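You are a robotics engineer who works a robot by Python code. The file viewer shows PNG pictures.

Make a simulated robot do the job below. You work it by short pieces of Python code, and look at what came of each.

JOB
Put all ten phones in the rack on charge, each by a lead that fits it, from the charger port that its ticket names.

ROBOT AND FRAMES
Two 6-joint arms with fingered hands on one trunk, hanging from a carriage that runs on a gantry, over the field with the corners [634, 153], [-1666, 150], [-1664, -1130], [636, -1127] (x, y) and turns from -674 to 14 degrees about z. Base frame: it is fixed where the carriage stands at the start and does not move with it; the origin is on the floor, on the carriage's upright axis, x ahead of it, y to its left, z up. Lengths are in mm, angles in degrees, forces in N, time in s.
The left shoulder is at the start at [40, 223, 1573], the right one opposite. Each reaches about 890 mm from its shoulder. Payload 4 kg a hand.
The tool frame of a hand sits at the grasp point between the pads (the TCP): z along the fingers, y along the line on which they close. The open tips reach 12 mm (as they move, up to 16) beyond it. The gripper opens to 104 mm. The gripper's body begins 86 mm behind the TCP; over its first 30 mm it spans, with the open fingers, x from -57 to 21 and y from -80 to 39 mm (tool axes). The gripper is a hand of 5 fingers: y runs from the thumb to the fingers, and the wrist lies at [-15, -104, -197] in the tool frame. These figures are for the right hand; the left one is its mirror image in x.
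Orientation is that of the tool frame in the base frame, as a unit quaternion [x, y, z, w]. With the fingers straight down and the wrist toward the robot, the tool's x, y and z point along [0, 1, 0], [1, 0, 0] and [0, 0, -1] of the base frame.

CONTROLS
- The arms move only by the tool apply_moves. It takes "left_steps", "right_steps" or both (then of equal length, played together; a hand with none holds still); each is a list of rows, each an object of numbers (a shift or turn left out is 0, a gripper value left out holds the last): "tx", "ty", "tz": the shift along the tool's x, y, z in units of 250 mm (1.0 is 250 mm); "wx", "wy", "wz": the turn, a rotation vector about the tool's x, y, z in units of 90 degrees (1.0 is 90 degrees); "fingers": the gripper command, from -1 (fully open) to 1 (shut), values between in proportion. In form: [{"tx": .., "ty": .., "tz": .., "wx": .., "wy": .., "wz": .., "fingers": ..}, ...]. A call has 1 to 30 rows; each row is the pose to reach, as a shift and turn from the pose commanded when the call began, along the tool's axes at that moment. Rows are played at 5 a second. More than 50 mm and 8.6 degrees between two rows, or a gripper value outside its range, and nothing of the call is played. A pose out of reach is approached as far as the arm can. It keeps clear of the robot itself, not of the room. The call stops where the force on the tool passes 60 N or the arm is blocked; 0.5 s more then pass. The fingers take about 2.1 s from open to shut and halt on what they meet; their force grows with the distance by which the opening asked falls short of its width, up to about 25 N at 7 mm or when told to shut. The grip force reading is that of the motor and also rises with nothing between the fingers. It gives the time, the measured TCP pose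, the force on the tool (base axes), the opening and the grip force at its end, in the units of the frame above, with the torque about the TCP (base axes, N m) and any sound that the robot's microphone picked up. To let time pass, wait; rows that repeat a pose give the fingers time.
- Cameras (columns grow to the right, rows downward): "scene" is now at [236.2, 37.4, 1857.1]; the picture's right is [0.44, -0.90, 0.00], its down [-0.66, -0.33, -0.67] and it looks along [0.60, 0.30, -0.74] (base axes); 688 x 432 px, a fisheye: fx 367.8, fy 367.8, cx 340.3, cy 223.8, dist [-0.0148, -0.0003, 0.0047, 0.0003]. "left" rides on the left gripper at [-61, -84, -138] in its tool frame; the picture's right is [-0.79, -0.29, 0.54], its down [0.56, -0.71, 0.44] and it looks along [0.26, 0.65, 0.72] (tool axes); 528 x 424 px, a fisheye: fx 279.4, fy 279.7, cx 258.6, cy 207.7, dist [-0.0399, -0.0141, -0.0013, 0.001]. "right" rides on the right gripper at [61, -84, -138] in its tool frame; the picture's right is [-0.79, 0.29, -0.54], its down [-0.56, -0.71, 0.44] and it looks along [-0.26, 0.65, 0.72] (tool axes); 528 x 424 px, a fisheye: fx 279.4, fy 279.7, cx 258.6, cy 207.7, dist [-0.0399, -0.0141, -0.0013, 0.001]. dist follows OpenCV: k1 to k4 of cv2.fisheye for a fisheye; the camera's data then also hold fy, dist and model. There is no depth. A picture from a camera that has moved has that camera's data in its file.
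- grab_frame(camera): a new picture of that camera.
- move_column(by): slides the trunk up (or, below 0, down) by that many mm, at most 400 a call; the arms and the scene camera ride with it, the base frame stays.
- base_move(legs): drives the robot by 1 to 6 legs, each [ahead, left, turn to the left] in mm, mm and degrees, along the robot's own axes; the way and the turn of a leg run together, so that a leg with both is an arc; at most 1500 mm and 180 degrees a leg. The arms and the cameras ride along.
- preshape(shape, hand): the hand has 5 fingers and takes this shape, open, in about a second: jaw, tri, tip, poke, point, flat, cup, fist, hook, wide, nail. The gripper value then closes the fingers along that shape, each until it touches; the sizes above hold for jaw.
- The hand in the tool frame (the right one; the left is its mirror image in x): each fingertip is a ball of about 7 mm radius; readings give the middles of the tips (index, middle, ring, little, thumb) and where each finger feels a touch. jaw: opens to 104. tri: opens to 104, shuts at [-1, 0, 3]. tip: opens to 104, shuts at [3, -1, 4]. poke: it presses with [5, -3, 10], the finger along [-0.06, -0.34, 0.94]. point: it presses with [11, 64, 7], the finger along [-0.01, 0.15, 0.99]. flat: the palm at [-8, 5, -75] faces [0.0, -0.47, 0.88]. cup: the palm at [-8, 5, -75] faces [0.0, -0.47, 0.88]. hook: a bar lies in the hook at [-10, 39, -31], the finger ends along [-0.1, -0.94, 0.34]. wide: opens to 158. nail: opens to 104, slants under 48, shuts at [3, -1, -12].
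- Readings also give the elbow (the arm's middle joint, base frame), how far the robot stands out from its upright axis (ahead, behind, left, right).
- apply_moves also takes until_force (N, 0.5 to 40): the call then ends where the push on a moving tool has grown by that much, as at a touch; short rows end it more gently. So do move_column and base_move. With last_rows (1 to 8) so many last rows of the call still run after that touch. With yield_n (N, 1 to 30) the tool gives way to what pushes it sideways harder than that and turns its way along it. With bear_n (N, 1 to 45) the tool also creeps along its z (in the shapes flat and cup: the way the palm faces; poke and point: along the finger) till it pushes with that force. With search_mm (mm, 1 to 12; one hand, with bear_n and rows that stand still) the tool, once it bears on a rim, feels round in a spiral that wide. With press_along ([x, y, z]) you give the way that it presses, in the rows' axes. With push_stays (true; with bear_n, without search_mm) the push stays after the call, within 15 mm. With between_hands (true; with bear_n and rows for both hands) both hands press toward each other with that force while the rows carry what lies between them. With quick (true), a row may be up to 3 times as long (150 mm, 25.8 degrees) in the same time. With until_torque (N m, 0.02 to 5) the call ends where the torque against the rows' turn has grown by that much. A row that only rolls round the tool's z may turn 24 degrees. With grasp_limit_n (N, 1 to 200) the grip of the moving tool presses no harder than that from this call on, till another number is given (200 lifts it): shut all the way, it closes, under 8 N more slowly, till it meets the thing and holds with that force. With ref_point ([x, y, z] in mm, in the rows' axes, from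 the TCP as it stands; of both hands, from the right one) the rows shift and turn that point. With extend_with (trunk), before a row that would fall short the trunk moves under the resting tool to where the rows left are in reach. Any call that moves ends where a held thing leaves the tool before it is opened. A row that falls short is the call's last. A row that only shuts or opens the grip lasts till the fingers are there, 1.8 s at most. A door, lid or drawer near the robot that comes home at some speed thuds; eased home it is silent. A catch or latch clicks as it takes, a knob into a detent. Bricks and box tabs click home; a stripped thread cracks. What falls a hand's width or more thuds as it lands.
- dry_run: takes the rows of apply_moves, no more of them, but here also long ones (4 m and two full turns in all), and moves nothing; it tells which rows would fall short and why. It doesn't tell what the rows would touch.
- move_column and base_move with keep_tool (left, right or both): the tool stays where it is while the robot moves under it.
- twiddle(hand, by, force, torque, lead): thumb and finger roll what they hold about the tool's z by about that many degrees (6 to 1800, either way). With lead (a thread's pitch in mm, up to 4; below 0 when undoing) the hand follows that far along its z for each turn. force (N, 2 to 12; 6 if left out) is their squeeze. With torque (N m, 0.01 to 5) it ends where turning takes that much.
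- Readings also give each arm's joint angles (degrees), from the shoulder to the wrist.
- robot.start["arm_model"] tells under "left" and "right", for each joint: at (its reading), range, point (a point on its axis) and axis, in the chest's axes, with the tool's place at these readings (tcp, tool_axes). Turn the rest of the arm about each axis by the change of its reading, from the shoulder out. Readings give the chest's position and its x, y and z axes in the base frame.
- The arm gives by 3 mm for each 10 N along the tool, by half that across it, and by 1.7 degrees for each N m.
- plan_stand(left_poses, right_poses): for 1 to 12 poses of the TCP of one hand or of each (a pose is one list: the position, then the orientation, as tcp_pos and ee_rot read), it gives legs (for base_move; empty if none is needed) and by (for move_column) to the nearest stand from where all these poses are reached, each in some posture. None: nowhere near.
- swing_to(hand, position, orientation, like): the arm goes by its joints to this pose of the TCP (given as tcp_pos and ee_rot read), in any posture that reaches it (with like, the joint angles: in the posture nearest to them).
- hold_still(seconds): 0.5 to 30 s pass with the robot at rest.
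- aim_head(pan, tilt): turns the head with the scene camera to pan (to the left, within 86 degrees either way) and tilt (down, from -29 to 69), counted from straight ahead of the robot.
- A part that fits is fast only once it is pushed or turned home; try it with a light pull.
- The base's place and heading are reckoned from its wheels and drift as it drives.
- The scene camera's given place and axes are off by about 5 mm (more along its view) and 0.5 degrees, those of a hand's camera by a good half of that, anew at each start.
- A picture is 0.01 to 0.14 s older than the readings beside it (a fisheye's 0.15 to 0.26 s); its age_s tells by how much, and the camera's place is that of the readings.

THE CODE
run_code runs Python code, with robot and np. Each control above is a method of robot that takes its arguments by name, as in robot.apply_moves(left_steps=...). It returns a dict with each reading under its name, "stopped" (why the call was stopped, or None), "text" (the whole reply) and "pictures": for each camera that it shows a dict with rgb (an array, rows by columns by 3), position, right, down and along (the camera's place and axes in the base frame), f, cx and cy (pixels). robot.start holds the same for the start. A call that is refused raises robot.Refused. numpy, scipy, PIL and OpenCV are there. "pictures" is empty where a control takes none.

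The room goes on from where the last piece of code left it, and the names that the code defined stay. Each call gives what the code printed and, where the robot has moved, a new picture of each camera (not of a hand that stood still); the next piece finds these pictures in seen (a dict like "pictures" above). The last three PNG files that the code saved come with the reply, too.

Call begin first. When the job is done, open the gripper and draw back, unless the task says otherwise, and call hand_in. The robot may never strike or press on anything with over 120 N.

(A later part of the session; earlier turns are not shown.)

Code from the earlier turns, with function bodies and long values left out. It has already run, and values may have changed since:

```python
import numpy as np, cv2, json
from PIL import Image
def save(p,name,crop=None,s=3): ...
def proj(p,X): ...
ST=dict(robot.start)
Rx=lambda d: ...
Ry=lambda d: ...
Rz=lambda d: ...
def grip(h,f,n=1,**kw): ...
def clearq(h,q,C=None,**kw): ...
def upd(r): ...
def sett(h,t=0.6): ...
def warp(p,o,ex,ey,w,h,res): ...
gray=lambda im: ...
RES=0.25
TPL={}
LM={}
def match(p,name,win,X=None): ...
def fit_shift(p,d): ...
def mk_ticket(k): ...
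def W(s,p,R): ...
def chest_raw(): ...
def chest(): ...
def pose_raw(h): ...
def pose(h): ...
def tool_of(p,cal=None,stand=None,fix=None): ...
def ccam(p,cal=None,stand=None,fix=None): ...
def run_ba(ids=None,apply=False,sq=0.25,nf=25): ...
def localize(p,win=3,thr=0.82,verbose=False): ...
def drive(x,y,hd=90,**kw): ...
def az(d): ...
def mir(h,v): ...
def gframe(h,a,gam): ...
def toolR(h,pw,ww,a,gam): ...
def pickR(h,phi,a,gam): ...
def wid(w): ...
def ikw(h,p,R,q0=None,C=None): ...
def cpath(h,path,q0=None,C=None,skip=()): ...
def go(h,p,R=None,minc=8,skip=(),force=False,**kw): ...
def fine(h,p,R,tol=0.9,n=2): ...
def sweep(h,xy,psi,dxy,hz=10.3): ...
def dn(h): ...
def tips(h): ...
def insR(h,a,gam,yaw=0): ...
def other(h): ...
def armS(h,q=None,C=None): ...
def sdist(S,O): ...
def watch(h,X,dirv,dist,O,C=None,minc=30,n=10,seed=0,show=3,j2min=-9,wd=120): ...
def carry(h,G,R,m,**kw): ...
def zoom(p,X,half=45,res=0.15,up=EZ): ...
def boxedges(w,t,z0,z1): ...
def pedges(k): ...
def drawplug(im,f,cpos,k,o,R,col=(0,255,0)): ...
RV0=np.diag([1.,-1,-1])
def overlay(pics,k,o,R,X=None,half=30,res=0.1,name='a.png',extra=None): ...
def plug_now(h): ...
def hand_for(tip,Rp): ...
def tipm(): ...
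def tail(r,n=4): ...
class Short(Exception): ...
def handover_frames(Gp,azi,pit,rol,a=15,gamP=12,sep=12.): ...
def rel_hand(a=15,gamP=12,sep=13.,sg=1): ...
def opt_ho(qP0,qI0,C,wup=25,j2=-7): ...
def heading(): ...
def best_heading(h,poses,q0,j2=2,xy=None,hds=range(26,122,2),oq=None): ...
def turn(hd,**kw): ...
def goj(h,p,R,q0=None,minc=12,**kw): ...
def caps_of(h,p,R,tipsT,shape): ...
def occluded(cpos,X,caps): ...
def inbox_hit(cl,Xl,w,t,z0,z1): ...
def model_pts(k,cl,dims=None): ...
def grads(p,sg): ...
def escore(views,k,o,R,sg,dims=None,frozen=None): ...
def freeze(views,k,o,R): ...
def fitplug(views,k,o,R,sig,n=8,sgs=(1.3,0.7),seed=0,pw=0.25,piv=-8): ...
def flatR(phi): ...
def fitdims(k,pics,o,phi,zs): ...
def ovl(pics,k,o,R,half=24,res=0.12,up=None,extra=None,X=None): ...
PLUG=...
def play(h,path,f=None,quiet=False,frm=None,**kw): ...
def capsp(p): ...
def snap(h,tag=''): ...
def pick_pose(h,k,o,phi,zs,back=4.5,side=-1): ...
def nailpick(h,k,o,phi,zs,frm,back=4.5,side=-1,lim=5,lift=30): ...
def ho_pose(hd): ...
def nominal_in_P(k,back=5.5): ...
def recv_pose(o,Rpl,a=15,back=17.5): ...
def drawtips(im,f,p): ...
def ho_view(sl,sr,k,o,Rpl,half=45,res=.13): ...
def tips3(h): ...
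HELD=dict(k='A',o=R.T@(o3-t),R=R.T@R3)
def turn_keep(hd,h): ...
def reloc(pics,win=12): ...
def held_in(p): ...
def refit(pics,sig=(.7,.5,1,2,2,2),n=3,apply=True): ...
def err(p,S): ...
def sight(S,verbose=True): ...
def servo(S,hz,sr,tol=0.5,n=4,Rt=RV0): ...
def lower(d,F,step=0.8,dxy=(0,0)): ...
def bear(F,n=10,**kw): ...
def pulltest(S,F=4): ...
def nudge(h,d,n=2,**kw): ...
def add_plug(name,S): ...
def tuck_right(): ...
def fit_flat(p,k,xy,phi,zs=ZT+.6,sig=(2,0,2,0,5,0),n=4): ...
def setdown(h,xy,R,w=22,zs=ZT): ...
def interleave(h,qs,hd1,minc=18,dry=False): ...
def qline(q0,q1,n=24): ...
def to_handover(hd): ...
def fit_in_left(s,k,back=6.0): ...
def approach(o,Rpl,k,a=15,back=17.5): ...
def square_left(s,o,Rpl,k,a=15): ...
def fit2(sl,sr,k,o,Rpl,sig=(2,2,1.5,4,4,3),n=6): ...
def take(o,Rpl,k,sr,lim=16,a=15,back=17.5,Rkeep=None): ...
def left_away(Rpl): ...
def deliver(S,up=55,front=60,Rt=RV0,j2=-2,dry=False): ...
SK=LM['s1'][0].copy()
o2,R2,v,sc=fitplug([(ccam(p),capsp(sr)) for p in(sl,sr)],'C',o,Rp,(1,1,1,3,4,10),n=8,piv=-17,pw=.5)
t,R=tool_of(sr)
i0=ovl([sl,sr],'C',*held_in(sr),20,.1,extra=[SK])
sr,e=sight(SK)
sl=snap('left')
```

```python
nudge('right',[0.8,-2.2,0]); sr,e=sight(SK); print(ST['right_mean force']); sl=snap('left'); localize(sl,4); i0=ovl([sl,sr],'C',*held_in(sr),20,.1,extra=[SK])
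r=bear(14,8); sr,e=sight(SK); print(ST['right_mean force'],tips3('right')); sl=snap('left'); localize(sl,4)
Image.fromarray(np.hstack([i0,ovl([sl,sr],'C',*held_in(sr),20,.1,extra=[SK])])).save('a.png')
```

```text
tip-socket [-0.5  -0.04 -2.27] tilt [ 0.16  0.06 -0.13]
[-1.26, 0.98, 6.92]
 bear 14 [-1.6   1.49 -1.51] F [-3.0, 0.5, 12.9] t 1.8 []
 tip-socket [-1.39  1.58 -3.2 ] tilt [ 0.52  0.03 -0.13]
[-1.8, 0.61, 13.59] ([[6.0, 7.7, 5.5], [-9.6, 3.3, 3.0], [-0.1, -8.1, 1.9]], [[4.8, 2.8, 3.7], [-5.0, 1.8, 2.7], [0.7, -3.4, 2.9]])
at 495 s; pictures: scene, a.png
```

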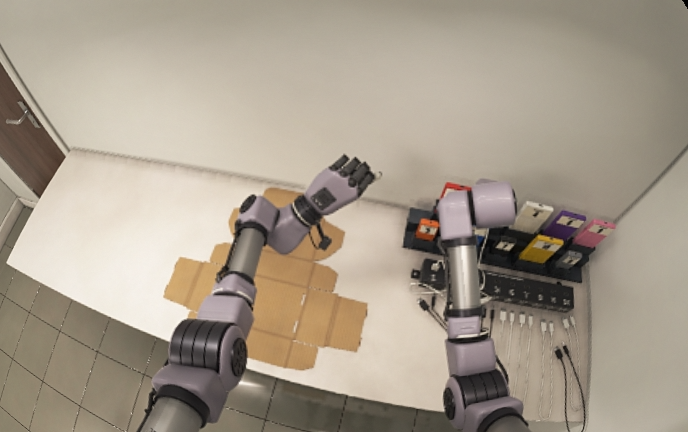

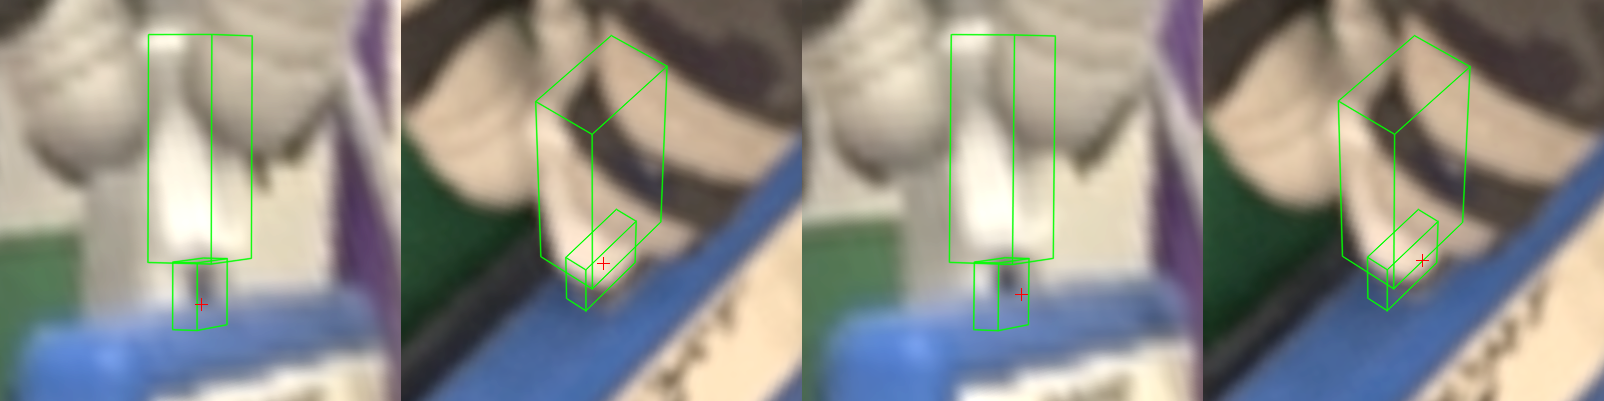

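```python
nudge('right',[0.5,-0.8,4]); sett('right',.5); print(ST['right_mean force']); nudge('right',[0,0,4]); sett('right',.5); print(ST['right_mean force']); nudge('right',[0,0,14],3)
sr,e=sight(SK); sl=snap('left'); localize(sl,4); print(tips3('right'))
def find_socket(p,k):
    m=match(ccam(p),'s%d'%k,4,SOCKET[k]); t=match(ccam(p),'t%d'%k,4); print(' socket',None if m is None else (m[2]-SOCKET[k],round(m[1],2)),'ticket',None if t is None else (t[2]-LM['t%d'%k][0],round(t[1],2))); return m
SOCKET={k:LM['s%d'%k][0].copy() for k in range(1,11)}
find_socket(sr,1)
i0=ovl([sl,sr],'C',*held_in(sr),24,.1,extra=[SK])
o,Rp=held_in(sr); o2,R2,v,sc=fitplug([(ccam(p),capsp(sr)) for p in(sl,sr)],'C',o,Rp,(1,1,1.5,5,6,10),n=8,piv=-17,pw=.5); print(v,np.array(sc))
Image.fromarray(np.vstack([i0,ovl([sl,sr],'C',o2,R2,24,.1,extra=[SK],X=o-Rp[:,2]*6)])).save('a.png')
```

```text
[-2.41, 0.59, 7.51]
[-1.49, 0.96, 3.07]
 tip-socket [ 0.14 -2.64 10.6 ] tilt [-0.01  0.03 -0.09]
([[5.8, 6.3, 3.7], [-9.9, 4.3, 3.6], [0.4, -8.7, 3.5]], [[4.8, 1.9, 3.8], [-4.6, 2.6, 3.5], [2.2, -3.9, 3.2]])
 socket (array([-1.6 ,  0.35,  0.  ]), 0.61) ticket None
[ 0.09  1.16 -0.93 -0.23  1.37  0.77] [59.7 59.  59.  58.9]
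at 499 s; pictures: scene, right, a.png
```

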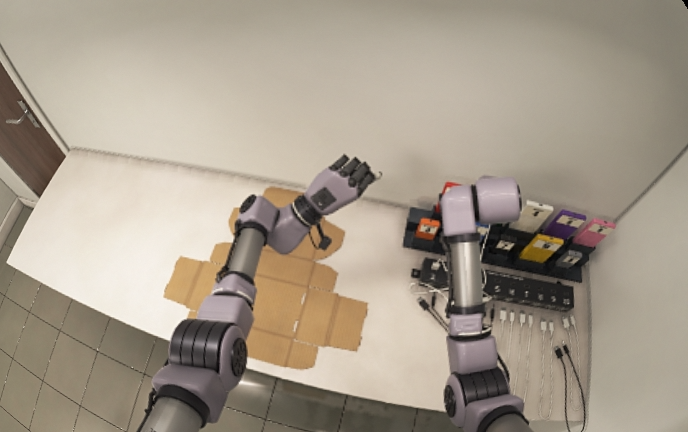

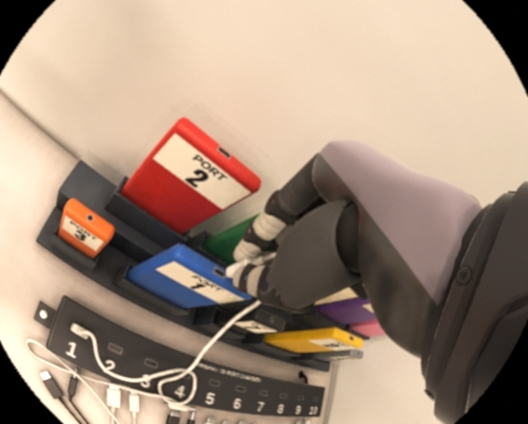

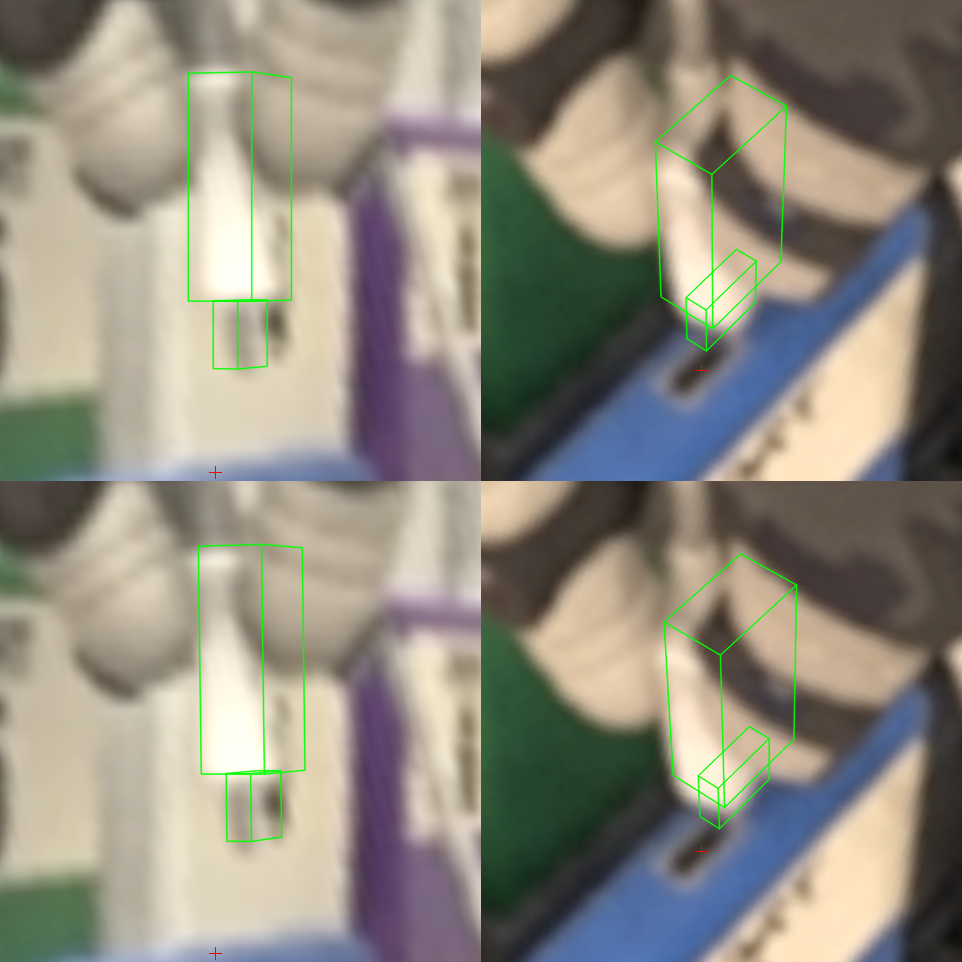

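```python
Rh0=pose('right')[1]; pics=[sl,sr]
carry('right',SK+[-10,-50,50],Rh0,tipm())
Rn=Rz(62)@Rh0
for X in([440,385,1020],[460,385,1020],[480,385,1020]):
    pn=np.array(X)-Rn@tipm(); q,e=ikw('right',pn,Rn); print(X,np.round(q),e.round(1),clearq('right',q,n=1),sdist(armS('right',q),armS('left')).min().round())
```

```text
[440, 385, 1020] [ 24.  -8. 105.   7. -93. -38.] 0.0 [(107, 'backrow', 'l')] 42.0
[460, 385, 1020] [ 23.  -5. 107.  10. -93. -37.] 0.0 [(101, 'backrow', 'l')] 61.0
[480, 385, 1020] [ 22.  -1. 109.  14. -94. -35.] 0.0 [(98, 'backrow', 'l')] 81.0
at 500 s; pictures: scene, right
```

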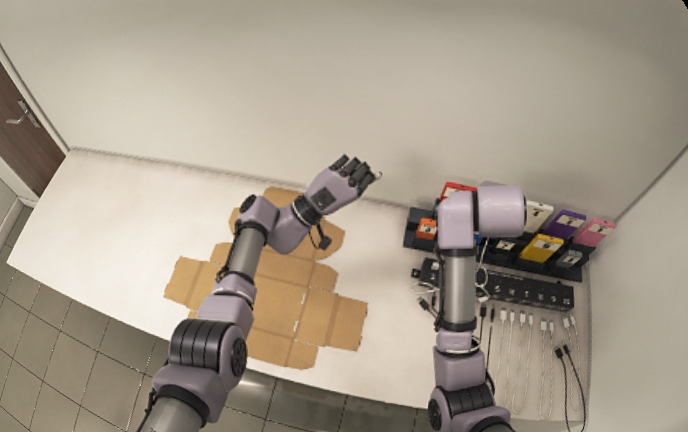

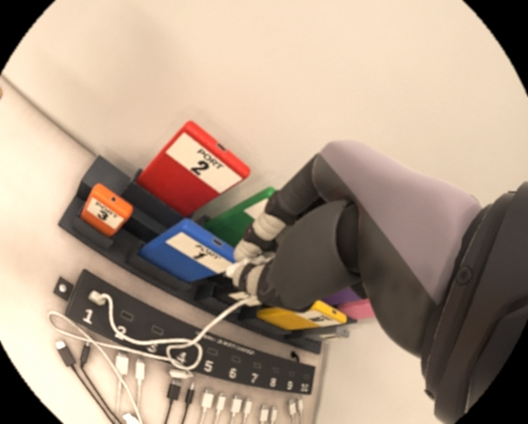

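```python
Rn=Rz(85)@Rh0
carry('right',[450,375,995],Rn,tipm()); sett('right',.5); sr2=snap('right'); sl2=snap('left'); localize(sr2,3,verbose=True); localize(sl2,4,verbose=True); print(tips3('right'))
o,Rp=held_in(sr2); i0=ovl([sl2,sr2],'C',o,Rp,24,.1)
o2,R2,v,sc=fitplug([(ccam(p),capsp(sr2)) for p in(sl2,sr2)],'C',o,Rp,(1.5,1,1.5,5,10,10),n=8,piv=-17,pw=.5); print(v,np.array(sc))
Image.fromarray(np.vstack([i0,ovl([sl2,sr2],'C',o2,R2,24,.1,X=o-Rp[:,2]*6)])).save('a.png')
```

```text
loc 117 right 4 [-0.59 -0.41 -0.12 -0.08 -0.01  0.12] 0.24
([[5.7, 7.0, 5.1], [-9.9, 4.2, 4.0], [1.3, -9.3, 3.5]], [[4.1, 3.2, 4.4], [-4.7, 1.5, 3.3], [2.3, -3.8, 3.2]])
[ 0.87  1.46  1.14  0.87  4.19 -9.21] [51.4 50.4 50.4 49.8]
at 504 s; pictures: scene, right, a.png
```

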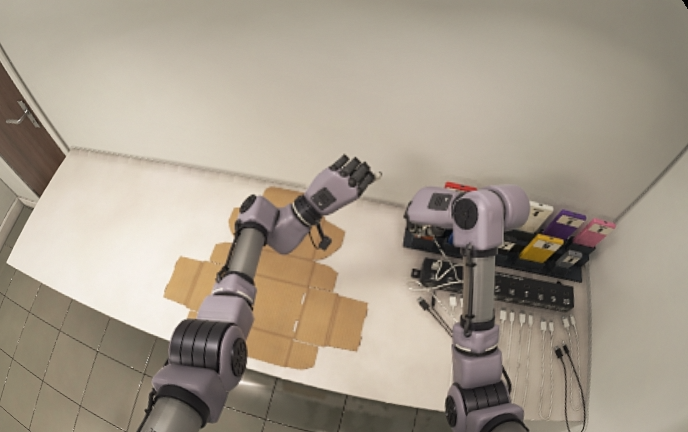

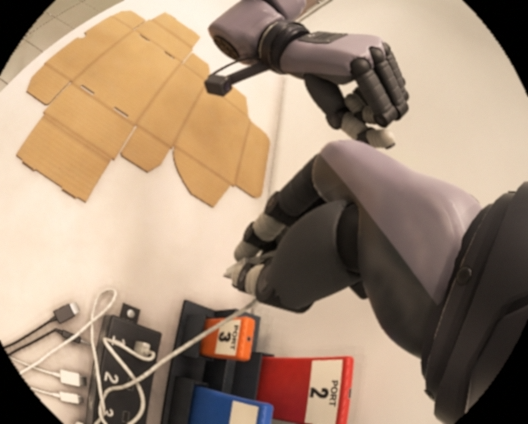

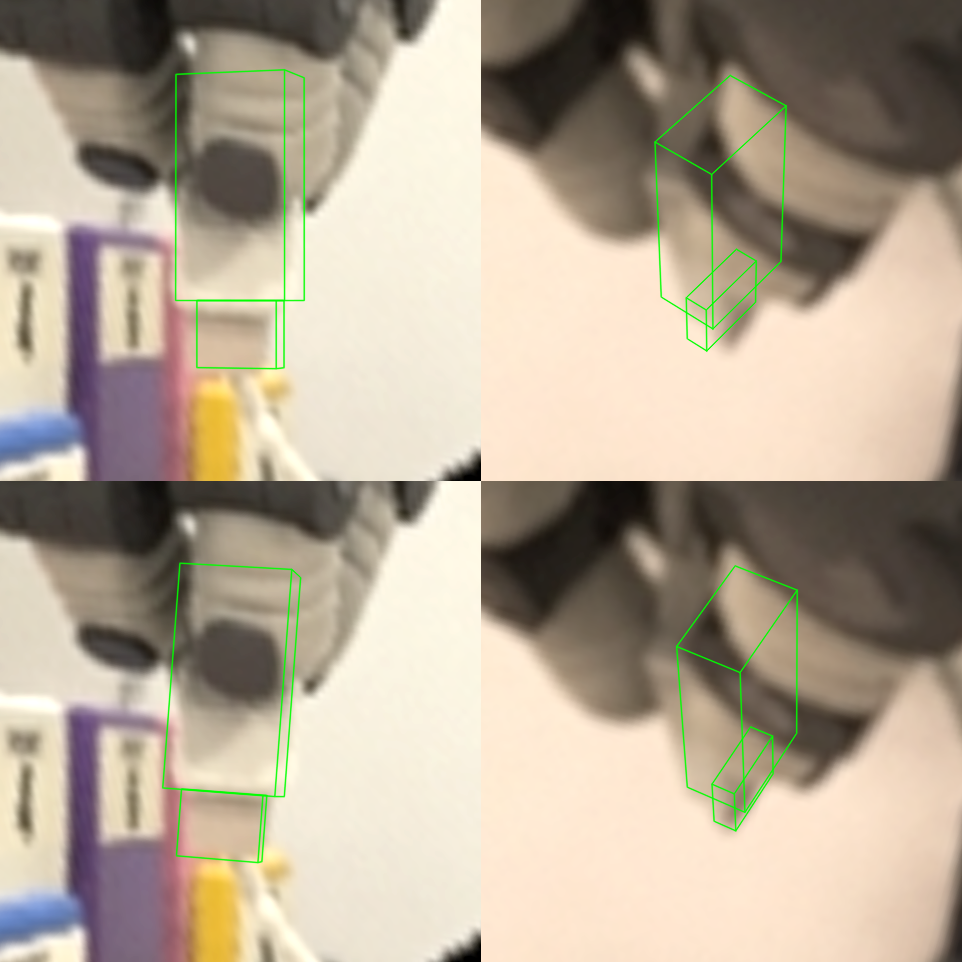

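```python
grip('right',1,3,grasp_limit_n=24)
Rn=Rz(24)@Rh0
for X in([470,395,995],[490,400,995],[510,405,995]):
    pn=np.array(X)-Rn@tipm(); q,e=ikw('right',pn,Rn); print(X,np.round(q),e.round(1))
    if q[1]>-9.5: break
carry('right',X,Rn,tipm()); sett('right',.5); sr3=snap('right'); sl3=snap('left'); localize(sr3,3,verbose=True); localize(sl3,4,verbose=True); print(tips3('right'),ST['right_grip_force'])
def raw_views(prs,half=28,res=.08,model=True):
    ims=[];G=[]
    for p,ref in prs:
        o,Rp=held_in(ref); z=zoom(p,o-Rp[:,2]*10,half,res,up=-Rp[:,2]); im=z[0].astype(float); lo,hi=np.percentile(im,[1,99.5]); im=np.ascontiguousarray((255*((im-lo)/(hi-lo)).clip(0,1)).astype(np.uint8))
        if model:
            for d in(PLUG[HELD['k']]['shell'][2],0,-22.5,-32): cv2.drawMarker(im,tuple(int(v) for v in np.round(z[1](o+Rp[:,2]*d))),(255,0,0),cv2.MARKER_CROSS,10)
        t,R=tool_of(ref)
        for i in(0,1,4): cv2.circle(im,tuple(int(v) for v in np.round(z[1](t+R@ref['tips'][i]))),4,(255,0,255),1,cv2.LINE_AA)
        ims.append(im); G.append((z[2],t,R))
    return np.hstack(ims),G
im,G=raw_views([(sl3,sr3),(sr3,sr3)]); Image.fromarray(im).save('a.png')
```

```text
[470, 395, 995] [ 21. -15.  98. -23. -81.  -7.] 0.0
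[490, 400, 995] [ 21. -11.  99. -20. -82.  -7.] 0.0
[510, 405, 995] [ 21.  -8. 100. -17. -82.  -6.] 0.0
loc 119 right 6 [-0.2   0.08 -0.29  0.04  0.08 -0.05] 0.24
([[6.1, 6.9, 5.4], [-9.8, 3.1, 3.9], [0.3, -8.5, 2.1]], [[5.7, 2.5, 3.6], [-4.8, 1.3, 3.1], [2.1, -4.0, 3.3]]) 16.9
at 508 s; pictures: scene, right, a.png
```

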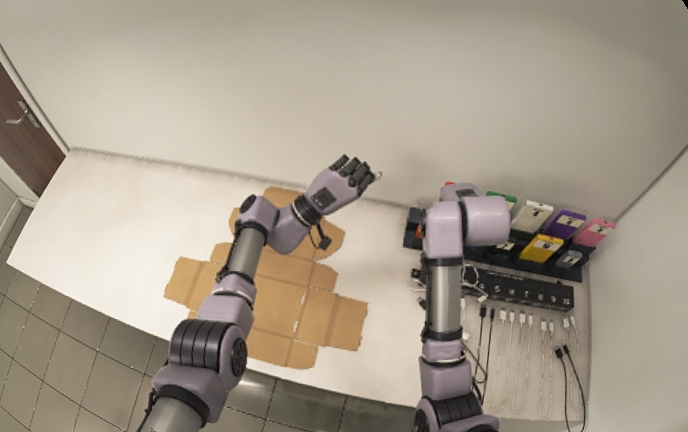

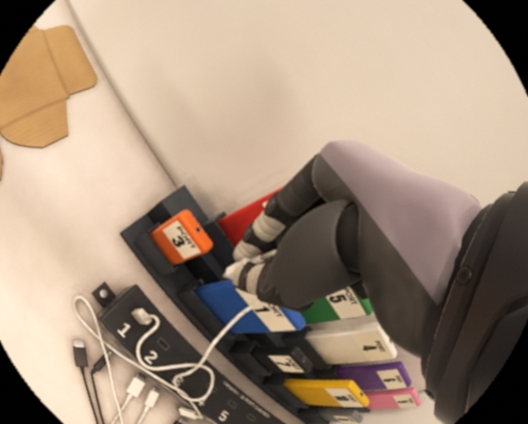

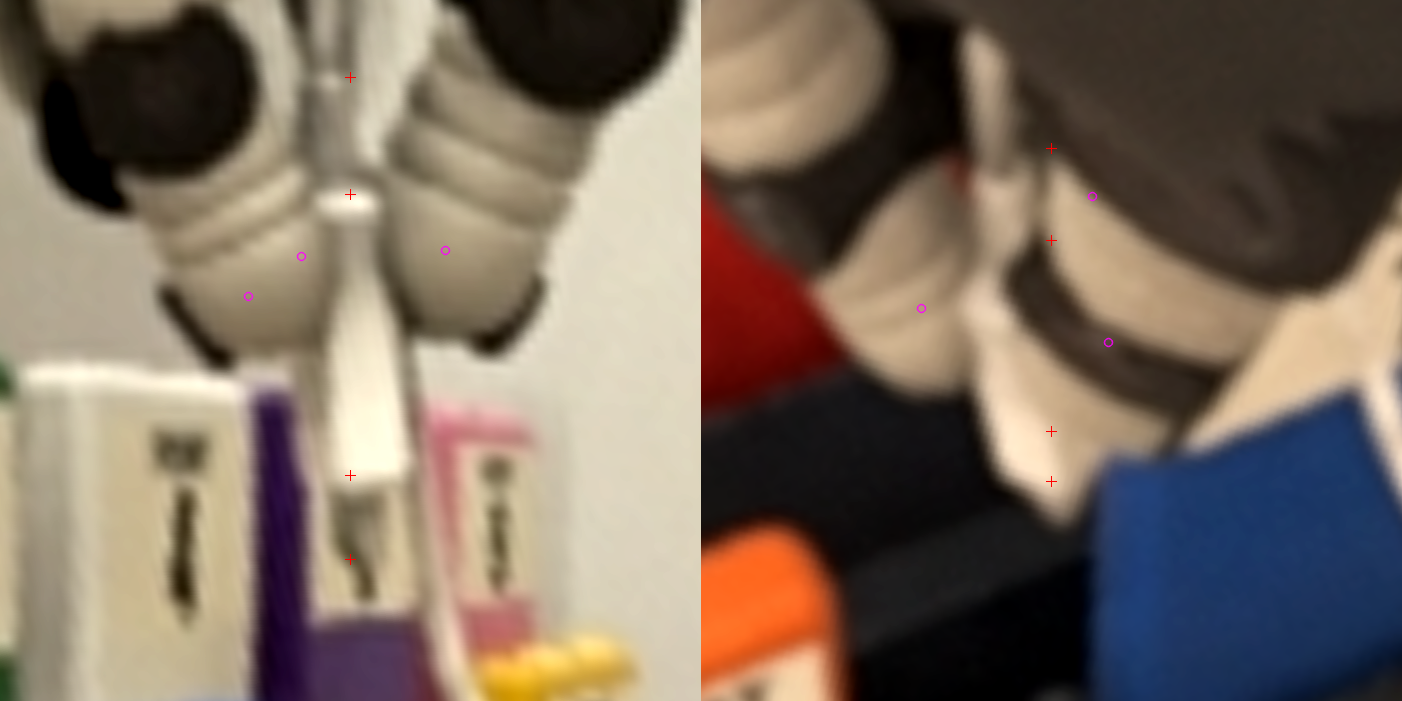

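```python
def to_tool(p,ref,shift=None):
    "picture p's camera in the right tool frame of picture ref"
    t,R=tool_of(ref); c=ccam(p); c.update(position=R.T@(c['position']-t)+(0 if shift is None else shift),right=R.T@c['right'],down=R.T@c['down'],along=R.T@c['along'])
    return c,caps_of('right',np.zeros(3),np.eye(3),ref['tips'],'tri')
def multifit(prs,o,R,sig,n=6,pw=.5):
    o2,R2,v,sc=fitplug([to_tool(p,r) for p,r in prs],HELD['k'],o,R,sig,n=n,piv=-17,pw=pw); print(' multifit',v,np.array(sc)); return o2,R2
def show_held(prs,half=24,res=.1,extra=None):
    return np.hstack([ovl([p],HELD['k'],*held_in(r),half,res,extra=extra) for p,r in prs])
H0=dict(HELD); R1=H0['R']@Rx(-5)@Ry(4)@Rz(-11); o1=H0['o']+H0['R']@[0,0,-17]+R1@[0,0,17.8]
HELD.update(o=o1,R=R1); prs=[(sl2,sr2),(sl3,sr3),(sr3,sr3)]; i0=show_held(prs)
o2,R2=multifit(prs,o1,R1,(.8,.8,.8,2,2,4)); HELD.update(o=o2,R=R2); print(HELD)
Image.fromarray(np.vstack([i0,show_held(prs)])).save('a.png')
```

```text
multifit [ 0.44 -1.59 -0.19  0.35  0.37  0.56] [91.7 89.3 88.2 88.2]
{'k': 'C', 'o': array([ 0.97, -0.95, 21.01]), 'R': array([[-0.95, -0.31,  0.11],
       [ 0.3 , -0.95, -0.09],
       [ 0.13, -0.05,  0.99]])}
at 508 s; pictures: a.png
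```

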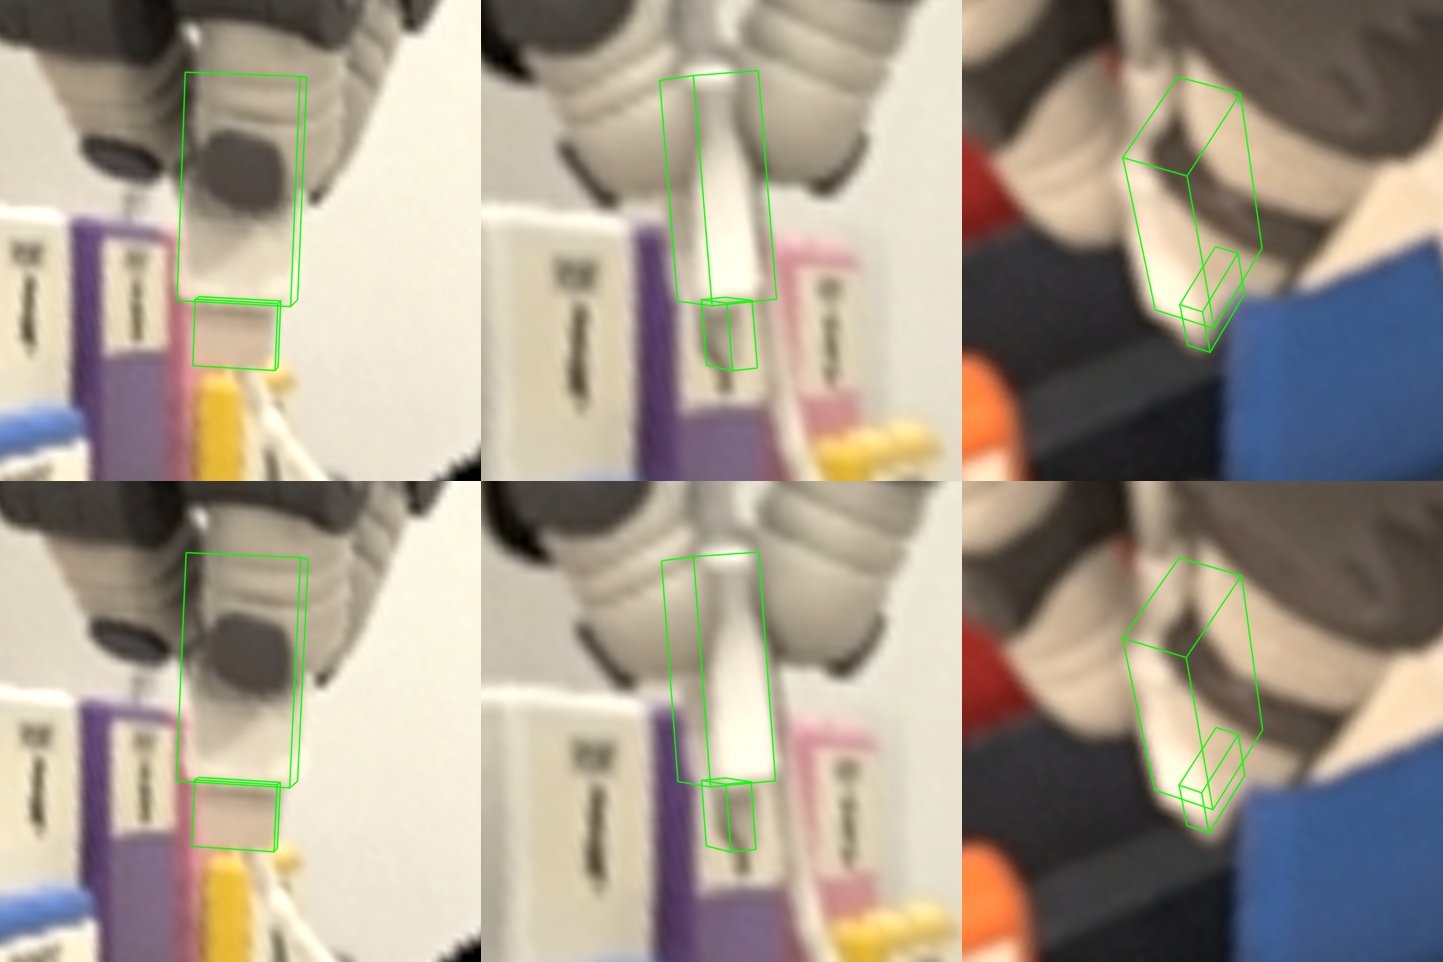

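```python
pn,Rn=hand_for(SK+[0,0,3],RV0); print(ikw('right',pn,Rn))
carry('right',SK+[0,-35,40],Rn,tipm()); carry('right',SK+[0,0,14],Rn,tipm(),minc=3); sr,e=sight(SK); find_socket(sr,1)
sr=servo(SK,2.5,sr); sl=snap('left'); i0=show_held([(sl,sr),(sr,sr)],20,.1,[SK])
lower(9,3); sr,e=sight(SK); print(ST['right_mean force'],tips3('right')); sl=snap('left')
Image.fromarray(np.hstack([i0,show_held([(sl,sr),(sr,sr)],20,.1,[SK])])).save('a.png')
```

```text
(array([ 24.55,  -0.72,  86.97, -28.57, -78.9 ,  31.05]), np.float64(0.03475100572762135))
 tip-socket [-0.49 -0.61 13.59] tilt [0.31 0.01 0.25]
 socket (array([0.05, 0.32, 0.  ]), 0.77) ticket None
 tip-socket [-0.78 -0.03  1.86] tilt [-0.18 -0.12 -0.3 ]
 tip-socket [0.06 0.67 2.67] tilt [0.26 0.02 0.22]
 tip-socket [ 0.07 -0.75  2.62] tilt [-0.1   0.26 -0.07]
 tip-socket [0.21 0.8  2.54] tilt [-0.02 -0.25 -0.07]
 lower [-0.8  -1.92 -2.49] F [-0.4, 0.8, 1.3] ['stopped in row 6 (right hand): the force on the tool changed by as much as was asked; the '] {}
 tip-socket [-0.6   0.29  0.7 ] tilt [ 0.05 -0.23 -0.06]
[-0.2, -0.08, 0.73] ([[6.3, 7.3, 3.7], [-10.0, 3.5, 3.7], [0.4, -7.5, 2.7]], [[5.0, 3.2, 4.1], [-5.7, 2.4, 3.3], [2.0, -3.1, 2.5]])
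at 517 s; pictures: scene, right, a.png
```

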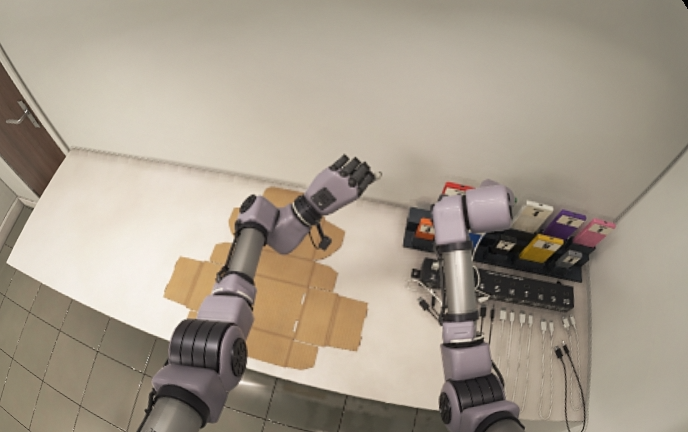

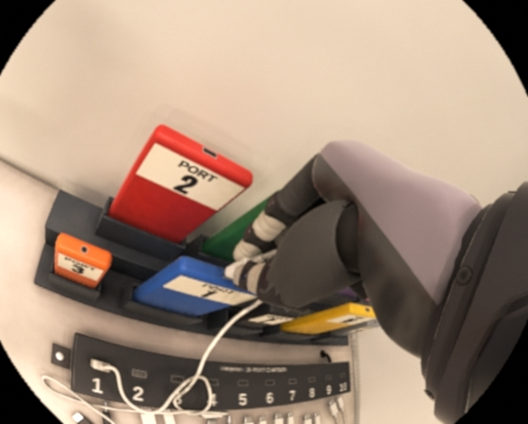

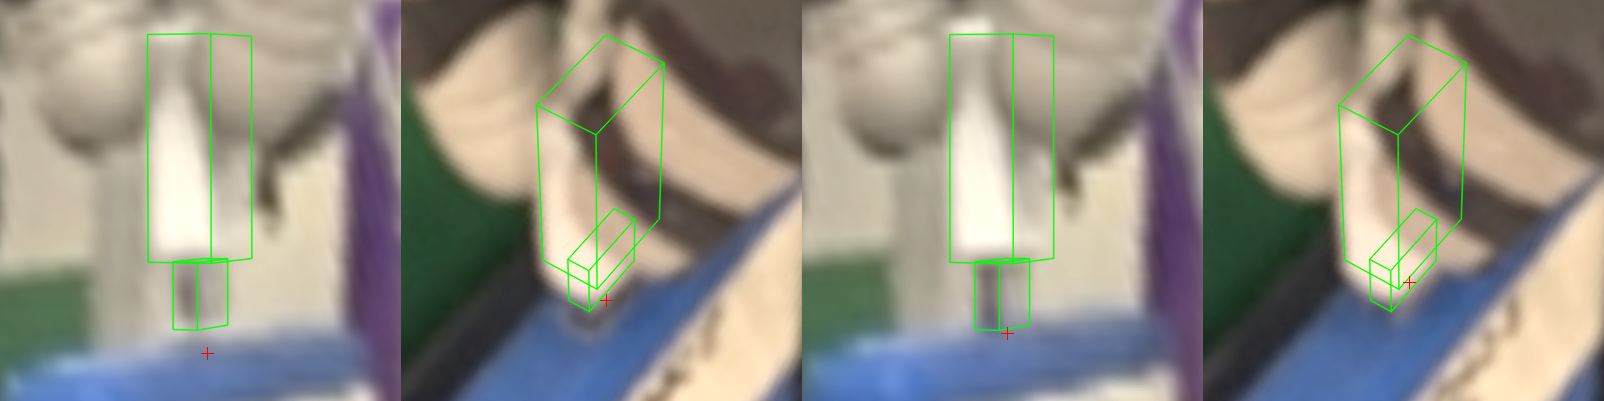

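```python
def match(p,name,win,X=None):
    o,ex,ey=LM[name]; o=o if X is None else X; t=TPL[name]; uv=proj(p,o)
    if not(6<uv[0]<p['rgb'].shape[1]-6 and 6<uv[1]<p['rgb'].shape[0]-6): return None
    J=np.array([proj(p,o+ex)-uv,proj(p,o+ey)-uv]); sv=np.linalg.svd(J)[1]
    if sv[1]<(0.22 if name[0]=='t' else 0.36 if name[0]=='d' else 0.5) or sv[0]<.4: return None
    Ji=np.linalg.inv(J.T); cov=Ji@Ji.T*0.62**2/RES**2; cov=cov-np.eye(2)*min(1.5,np.linalg.eigvalsh(cov)[0]*.7)
    n=int(min(3*np.sqrt(cov.diagonal().max()),40))+1; g=np.mgrid[-n:n+1,-n:n+1]; v=np.stack([g[1],-g[0]],-1)
    K=np.exp(-.5*np.einsum('...i,ij,...j',v,np.linalg.inv(cov),v)).astype(np.float32); t2=cv2.filter2D(t,-1,K/K.sum(),borderType=cv2.BORDER_REPLICATE)
    wx,wy=[min(win*max(1,.55*np.linalg.norm(J.max()*0+sv[0])/np.linalg.norm(J[i])),max(win,9)) for i in(0,1)]
    g=gray(warp(p,o,ex,ey,t.shape[1]*RES+2*wx,t.shape[0]*RES+2*wy,RES)); r=cv2.matchTemplate(g,t2,cv2.TM_CCOEFF_NORMED)
    j,i=np.unravel_index(r.argmax(),r.shape)
    if j in(0,r.shape[0]-1) or i in(0,r.shape[1]-1): return None
    dx=(r[j,i-1]-r[j,i+1])/(2*(r[j,i-1]-2*r[j,i]+r[j,i+1])); dy=(r[j-1,i]-r[j+1,i])/(2*(r[j-1,i]-2*r[j,i]+r[j+1,i]))
    Y=o+ex*(i+dx-(r.shape[1]-1)/2)*RES-ey*(j+dy-(r.shape[0]-1)/2)*RES
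    return proj(p,Y),float(r.max()),Y
sl['fix']=None; c=ccam(sl)
for n in LM:
    m=match(c,n,4)
    if m: print(n,round(m[1],2),m[0]-proj(c,LM[n][0]))
for p in(sl,sl2,sl3): localize(p,4,verbose=True)
save(sl,'b.png',(420,60,528,230),6)
im,G=raw_views([(sl,sr),(sr,sr)],20,.06); Image.fromarray(im).save('a.png')
```

```text
t1 0.39 [-1.71 -0.3 ]
t2 0.98 [-0.75 -0.15]
t5 0.87 [-0.4   0.04]
loc 128 left 2 [-0.13  0.01 -0.79 -0.02 -0.   -0.04] 0.12
loc 118 left 2 [ 0.02 -0.14 -0.31 -0.02  0.08 -0.05] 0.04
loc 120 left 2 [ 0.06 -0.15 -0.32 -0.02  0.08 -0.04] 0.04
at 517 s; pictures: b.png, a.png
```

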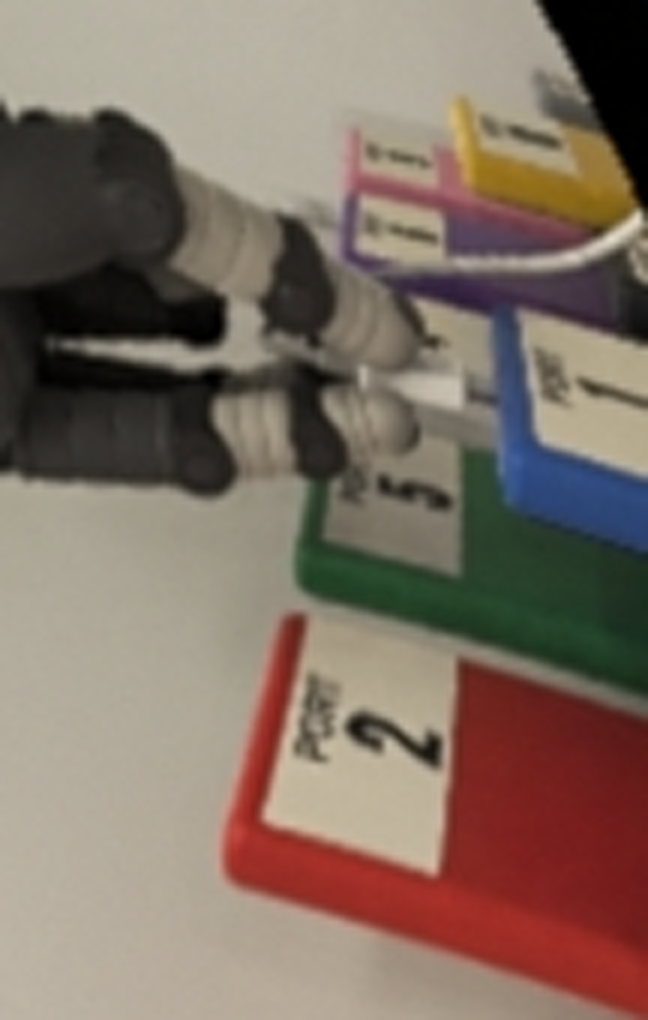

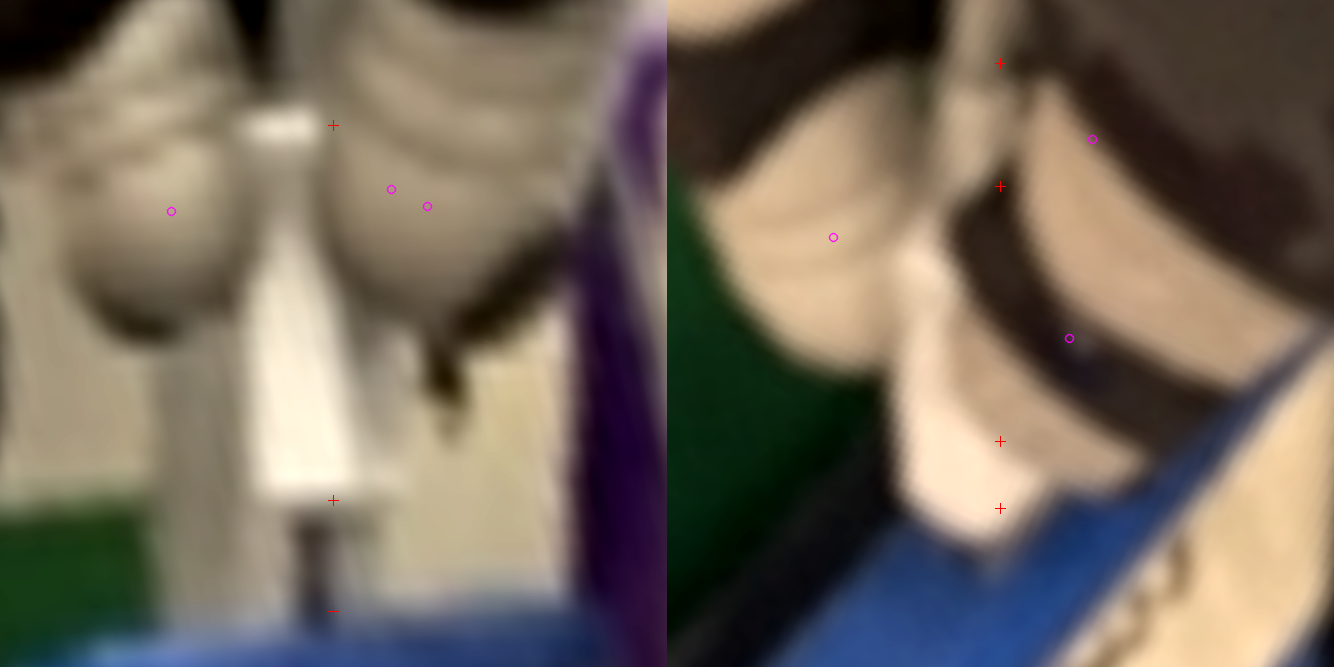

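```python
o2,R2=multifit([(sl,sr),(sr,sr),(sl2,sr2),(sl3,sr3)],HELD['o'],HELD['R'],(1,.8,.8,2,2,4),n=4); HELD.update(o=o2,R=R2); e=err(sr,SK)
nudge('right',[0,0,2.5]); nudge('right',[1.6,0,0]); sr,e=sight(SK)
lower(9,3); sr,e=sight(SK); print(ST['right_mean force'],tips3('right')); sl=snap('left'); localize(sl,4)
Image.fromarray(show_held([(sl,sr),(sr,sr)],20,.07,[SK])).save('a.png')
```

```text
multifit [-0.18 -0.05  0.17 -0.57  0.17 -0.5 ] [114.9  96.8  93.4  93.3]
 tip-socket [-0.7   0.11  0.53] tilt [-0.52 -0.39  0.43]
 tip-socket [1.56 0.22 3.71] tilt [-0.51 -0.37  0.47]
 lower [-0.5  -0.02 -2.8 ] F [-0.9, -0.4, 0.3] ['stopped in row 8 (right hand): the force on the tool changed by as much as was asked; the '] {}
 tip-socket [ 1.4   0.91 -0.31] tilt [-0.61 -0.33  0.46]
[-0.11, 0.1, 0.78] ([[6.0, 7.0, 4.3], [-9.8, 3.0, 4.2], [1.4, -7.4, 2.7]], [[4.8, 2.8, 4.2], [-5.4, 0.7, 3.4], [2.0, -3.8, 3.5]])
at 521 s; pictures: scene, a.png
```

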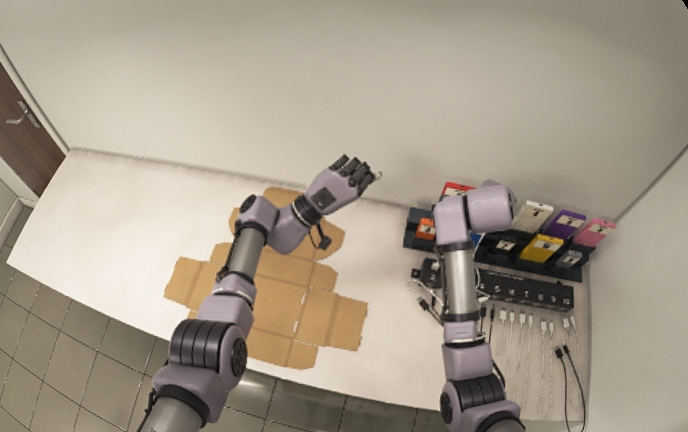

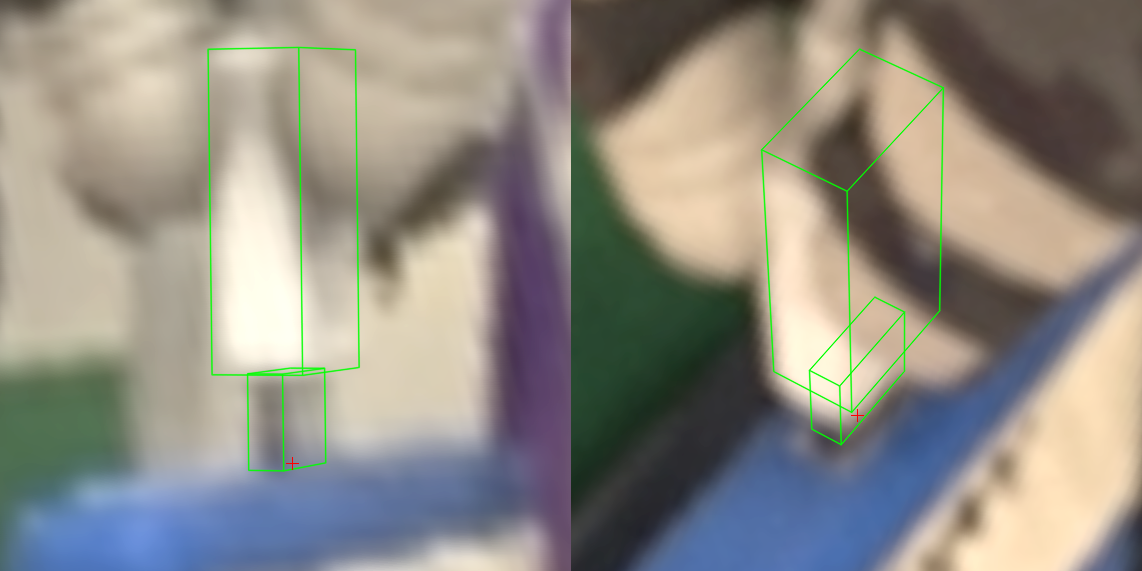

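```python
def press(F,n=8,lean=0.3):
    p,R=pose('right'); d=np.array([0,0,-1.])-chest()[1][:,0]*lean; d/=np.linalg.norm(d); t0=ST['time_s']
    r=upd(robot.apply_moves(right_steps=[dict()]*n,bear_n=F,press_along=[float(v) for v in R.T@d]))
    print(' press',F,pose('right')[0]-p,'F',r['right_contact_force'],tail(r)); return r
nudge('right',[-1.2,-0.8,0]); sr,e=sight(SK); print(ST['right_mean force'])
r=press(18); sr,e=sight(SK); print(ST['right_mean force'],tips3('right')); sl=snap('left'); localize(sl,4)
Image.fromarray(show_held([(sl,sr),(sr,sr)],20,.07,[SK])).save('a.png')
```

```text
tip-socket [ 0.86 -0.4  -0.33] tilt [-0.61 -0.37  0.46]
[0.1, 0.28, 0.49]
 press 18 [ 0.52 -1.05 -7.4 ] F [-0.3, 1.4, 17.3] ['heard: snap']
 tip-socket [ 1.63 -0.61 -7.84] tilt [ 0.31 -0.31  0.47]
[-0.06, 0.72, 17.06] ([[6.2, 7.3, 3.6], [-10.2, 2.1, 3.6], [-0.8, -7.0, 3.2]], [[4.5, 3.1, 3.9], [-4.8, -0.6, 3.3], [0.7, -3.3, 2.9]])
at 525 s; pictures: scene, right, a.png
```

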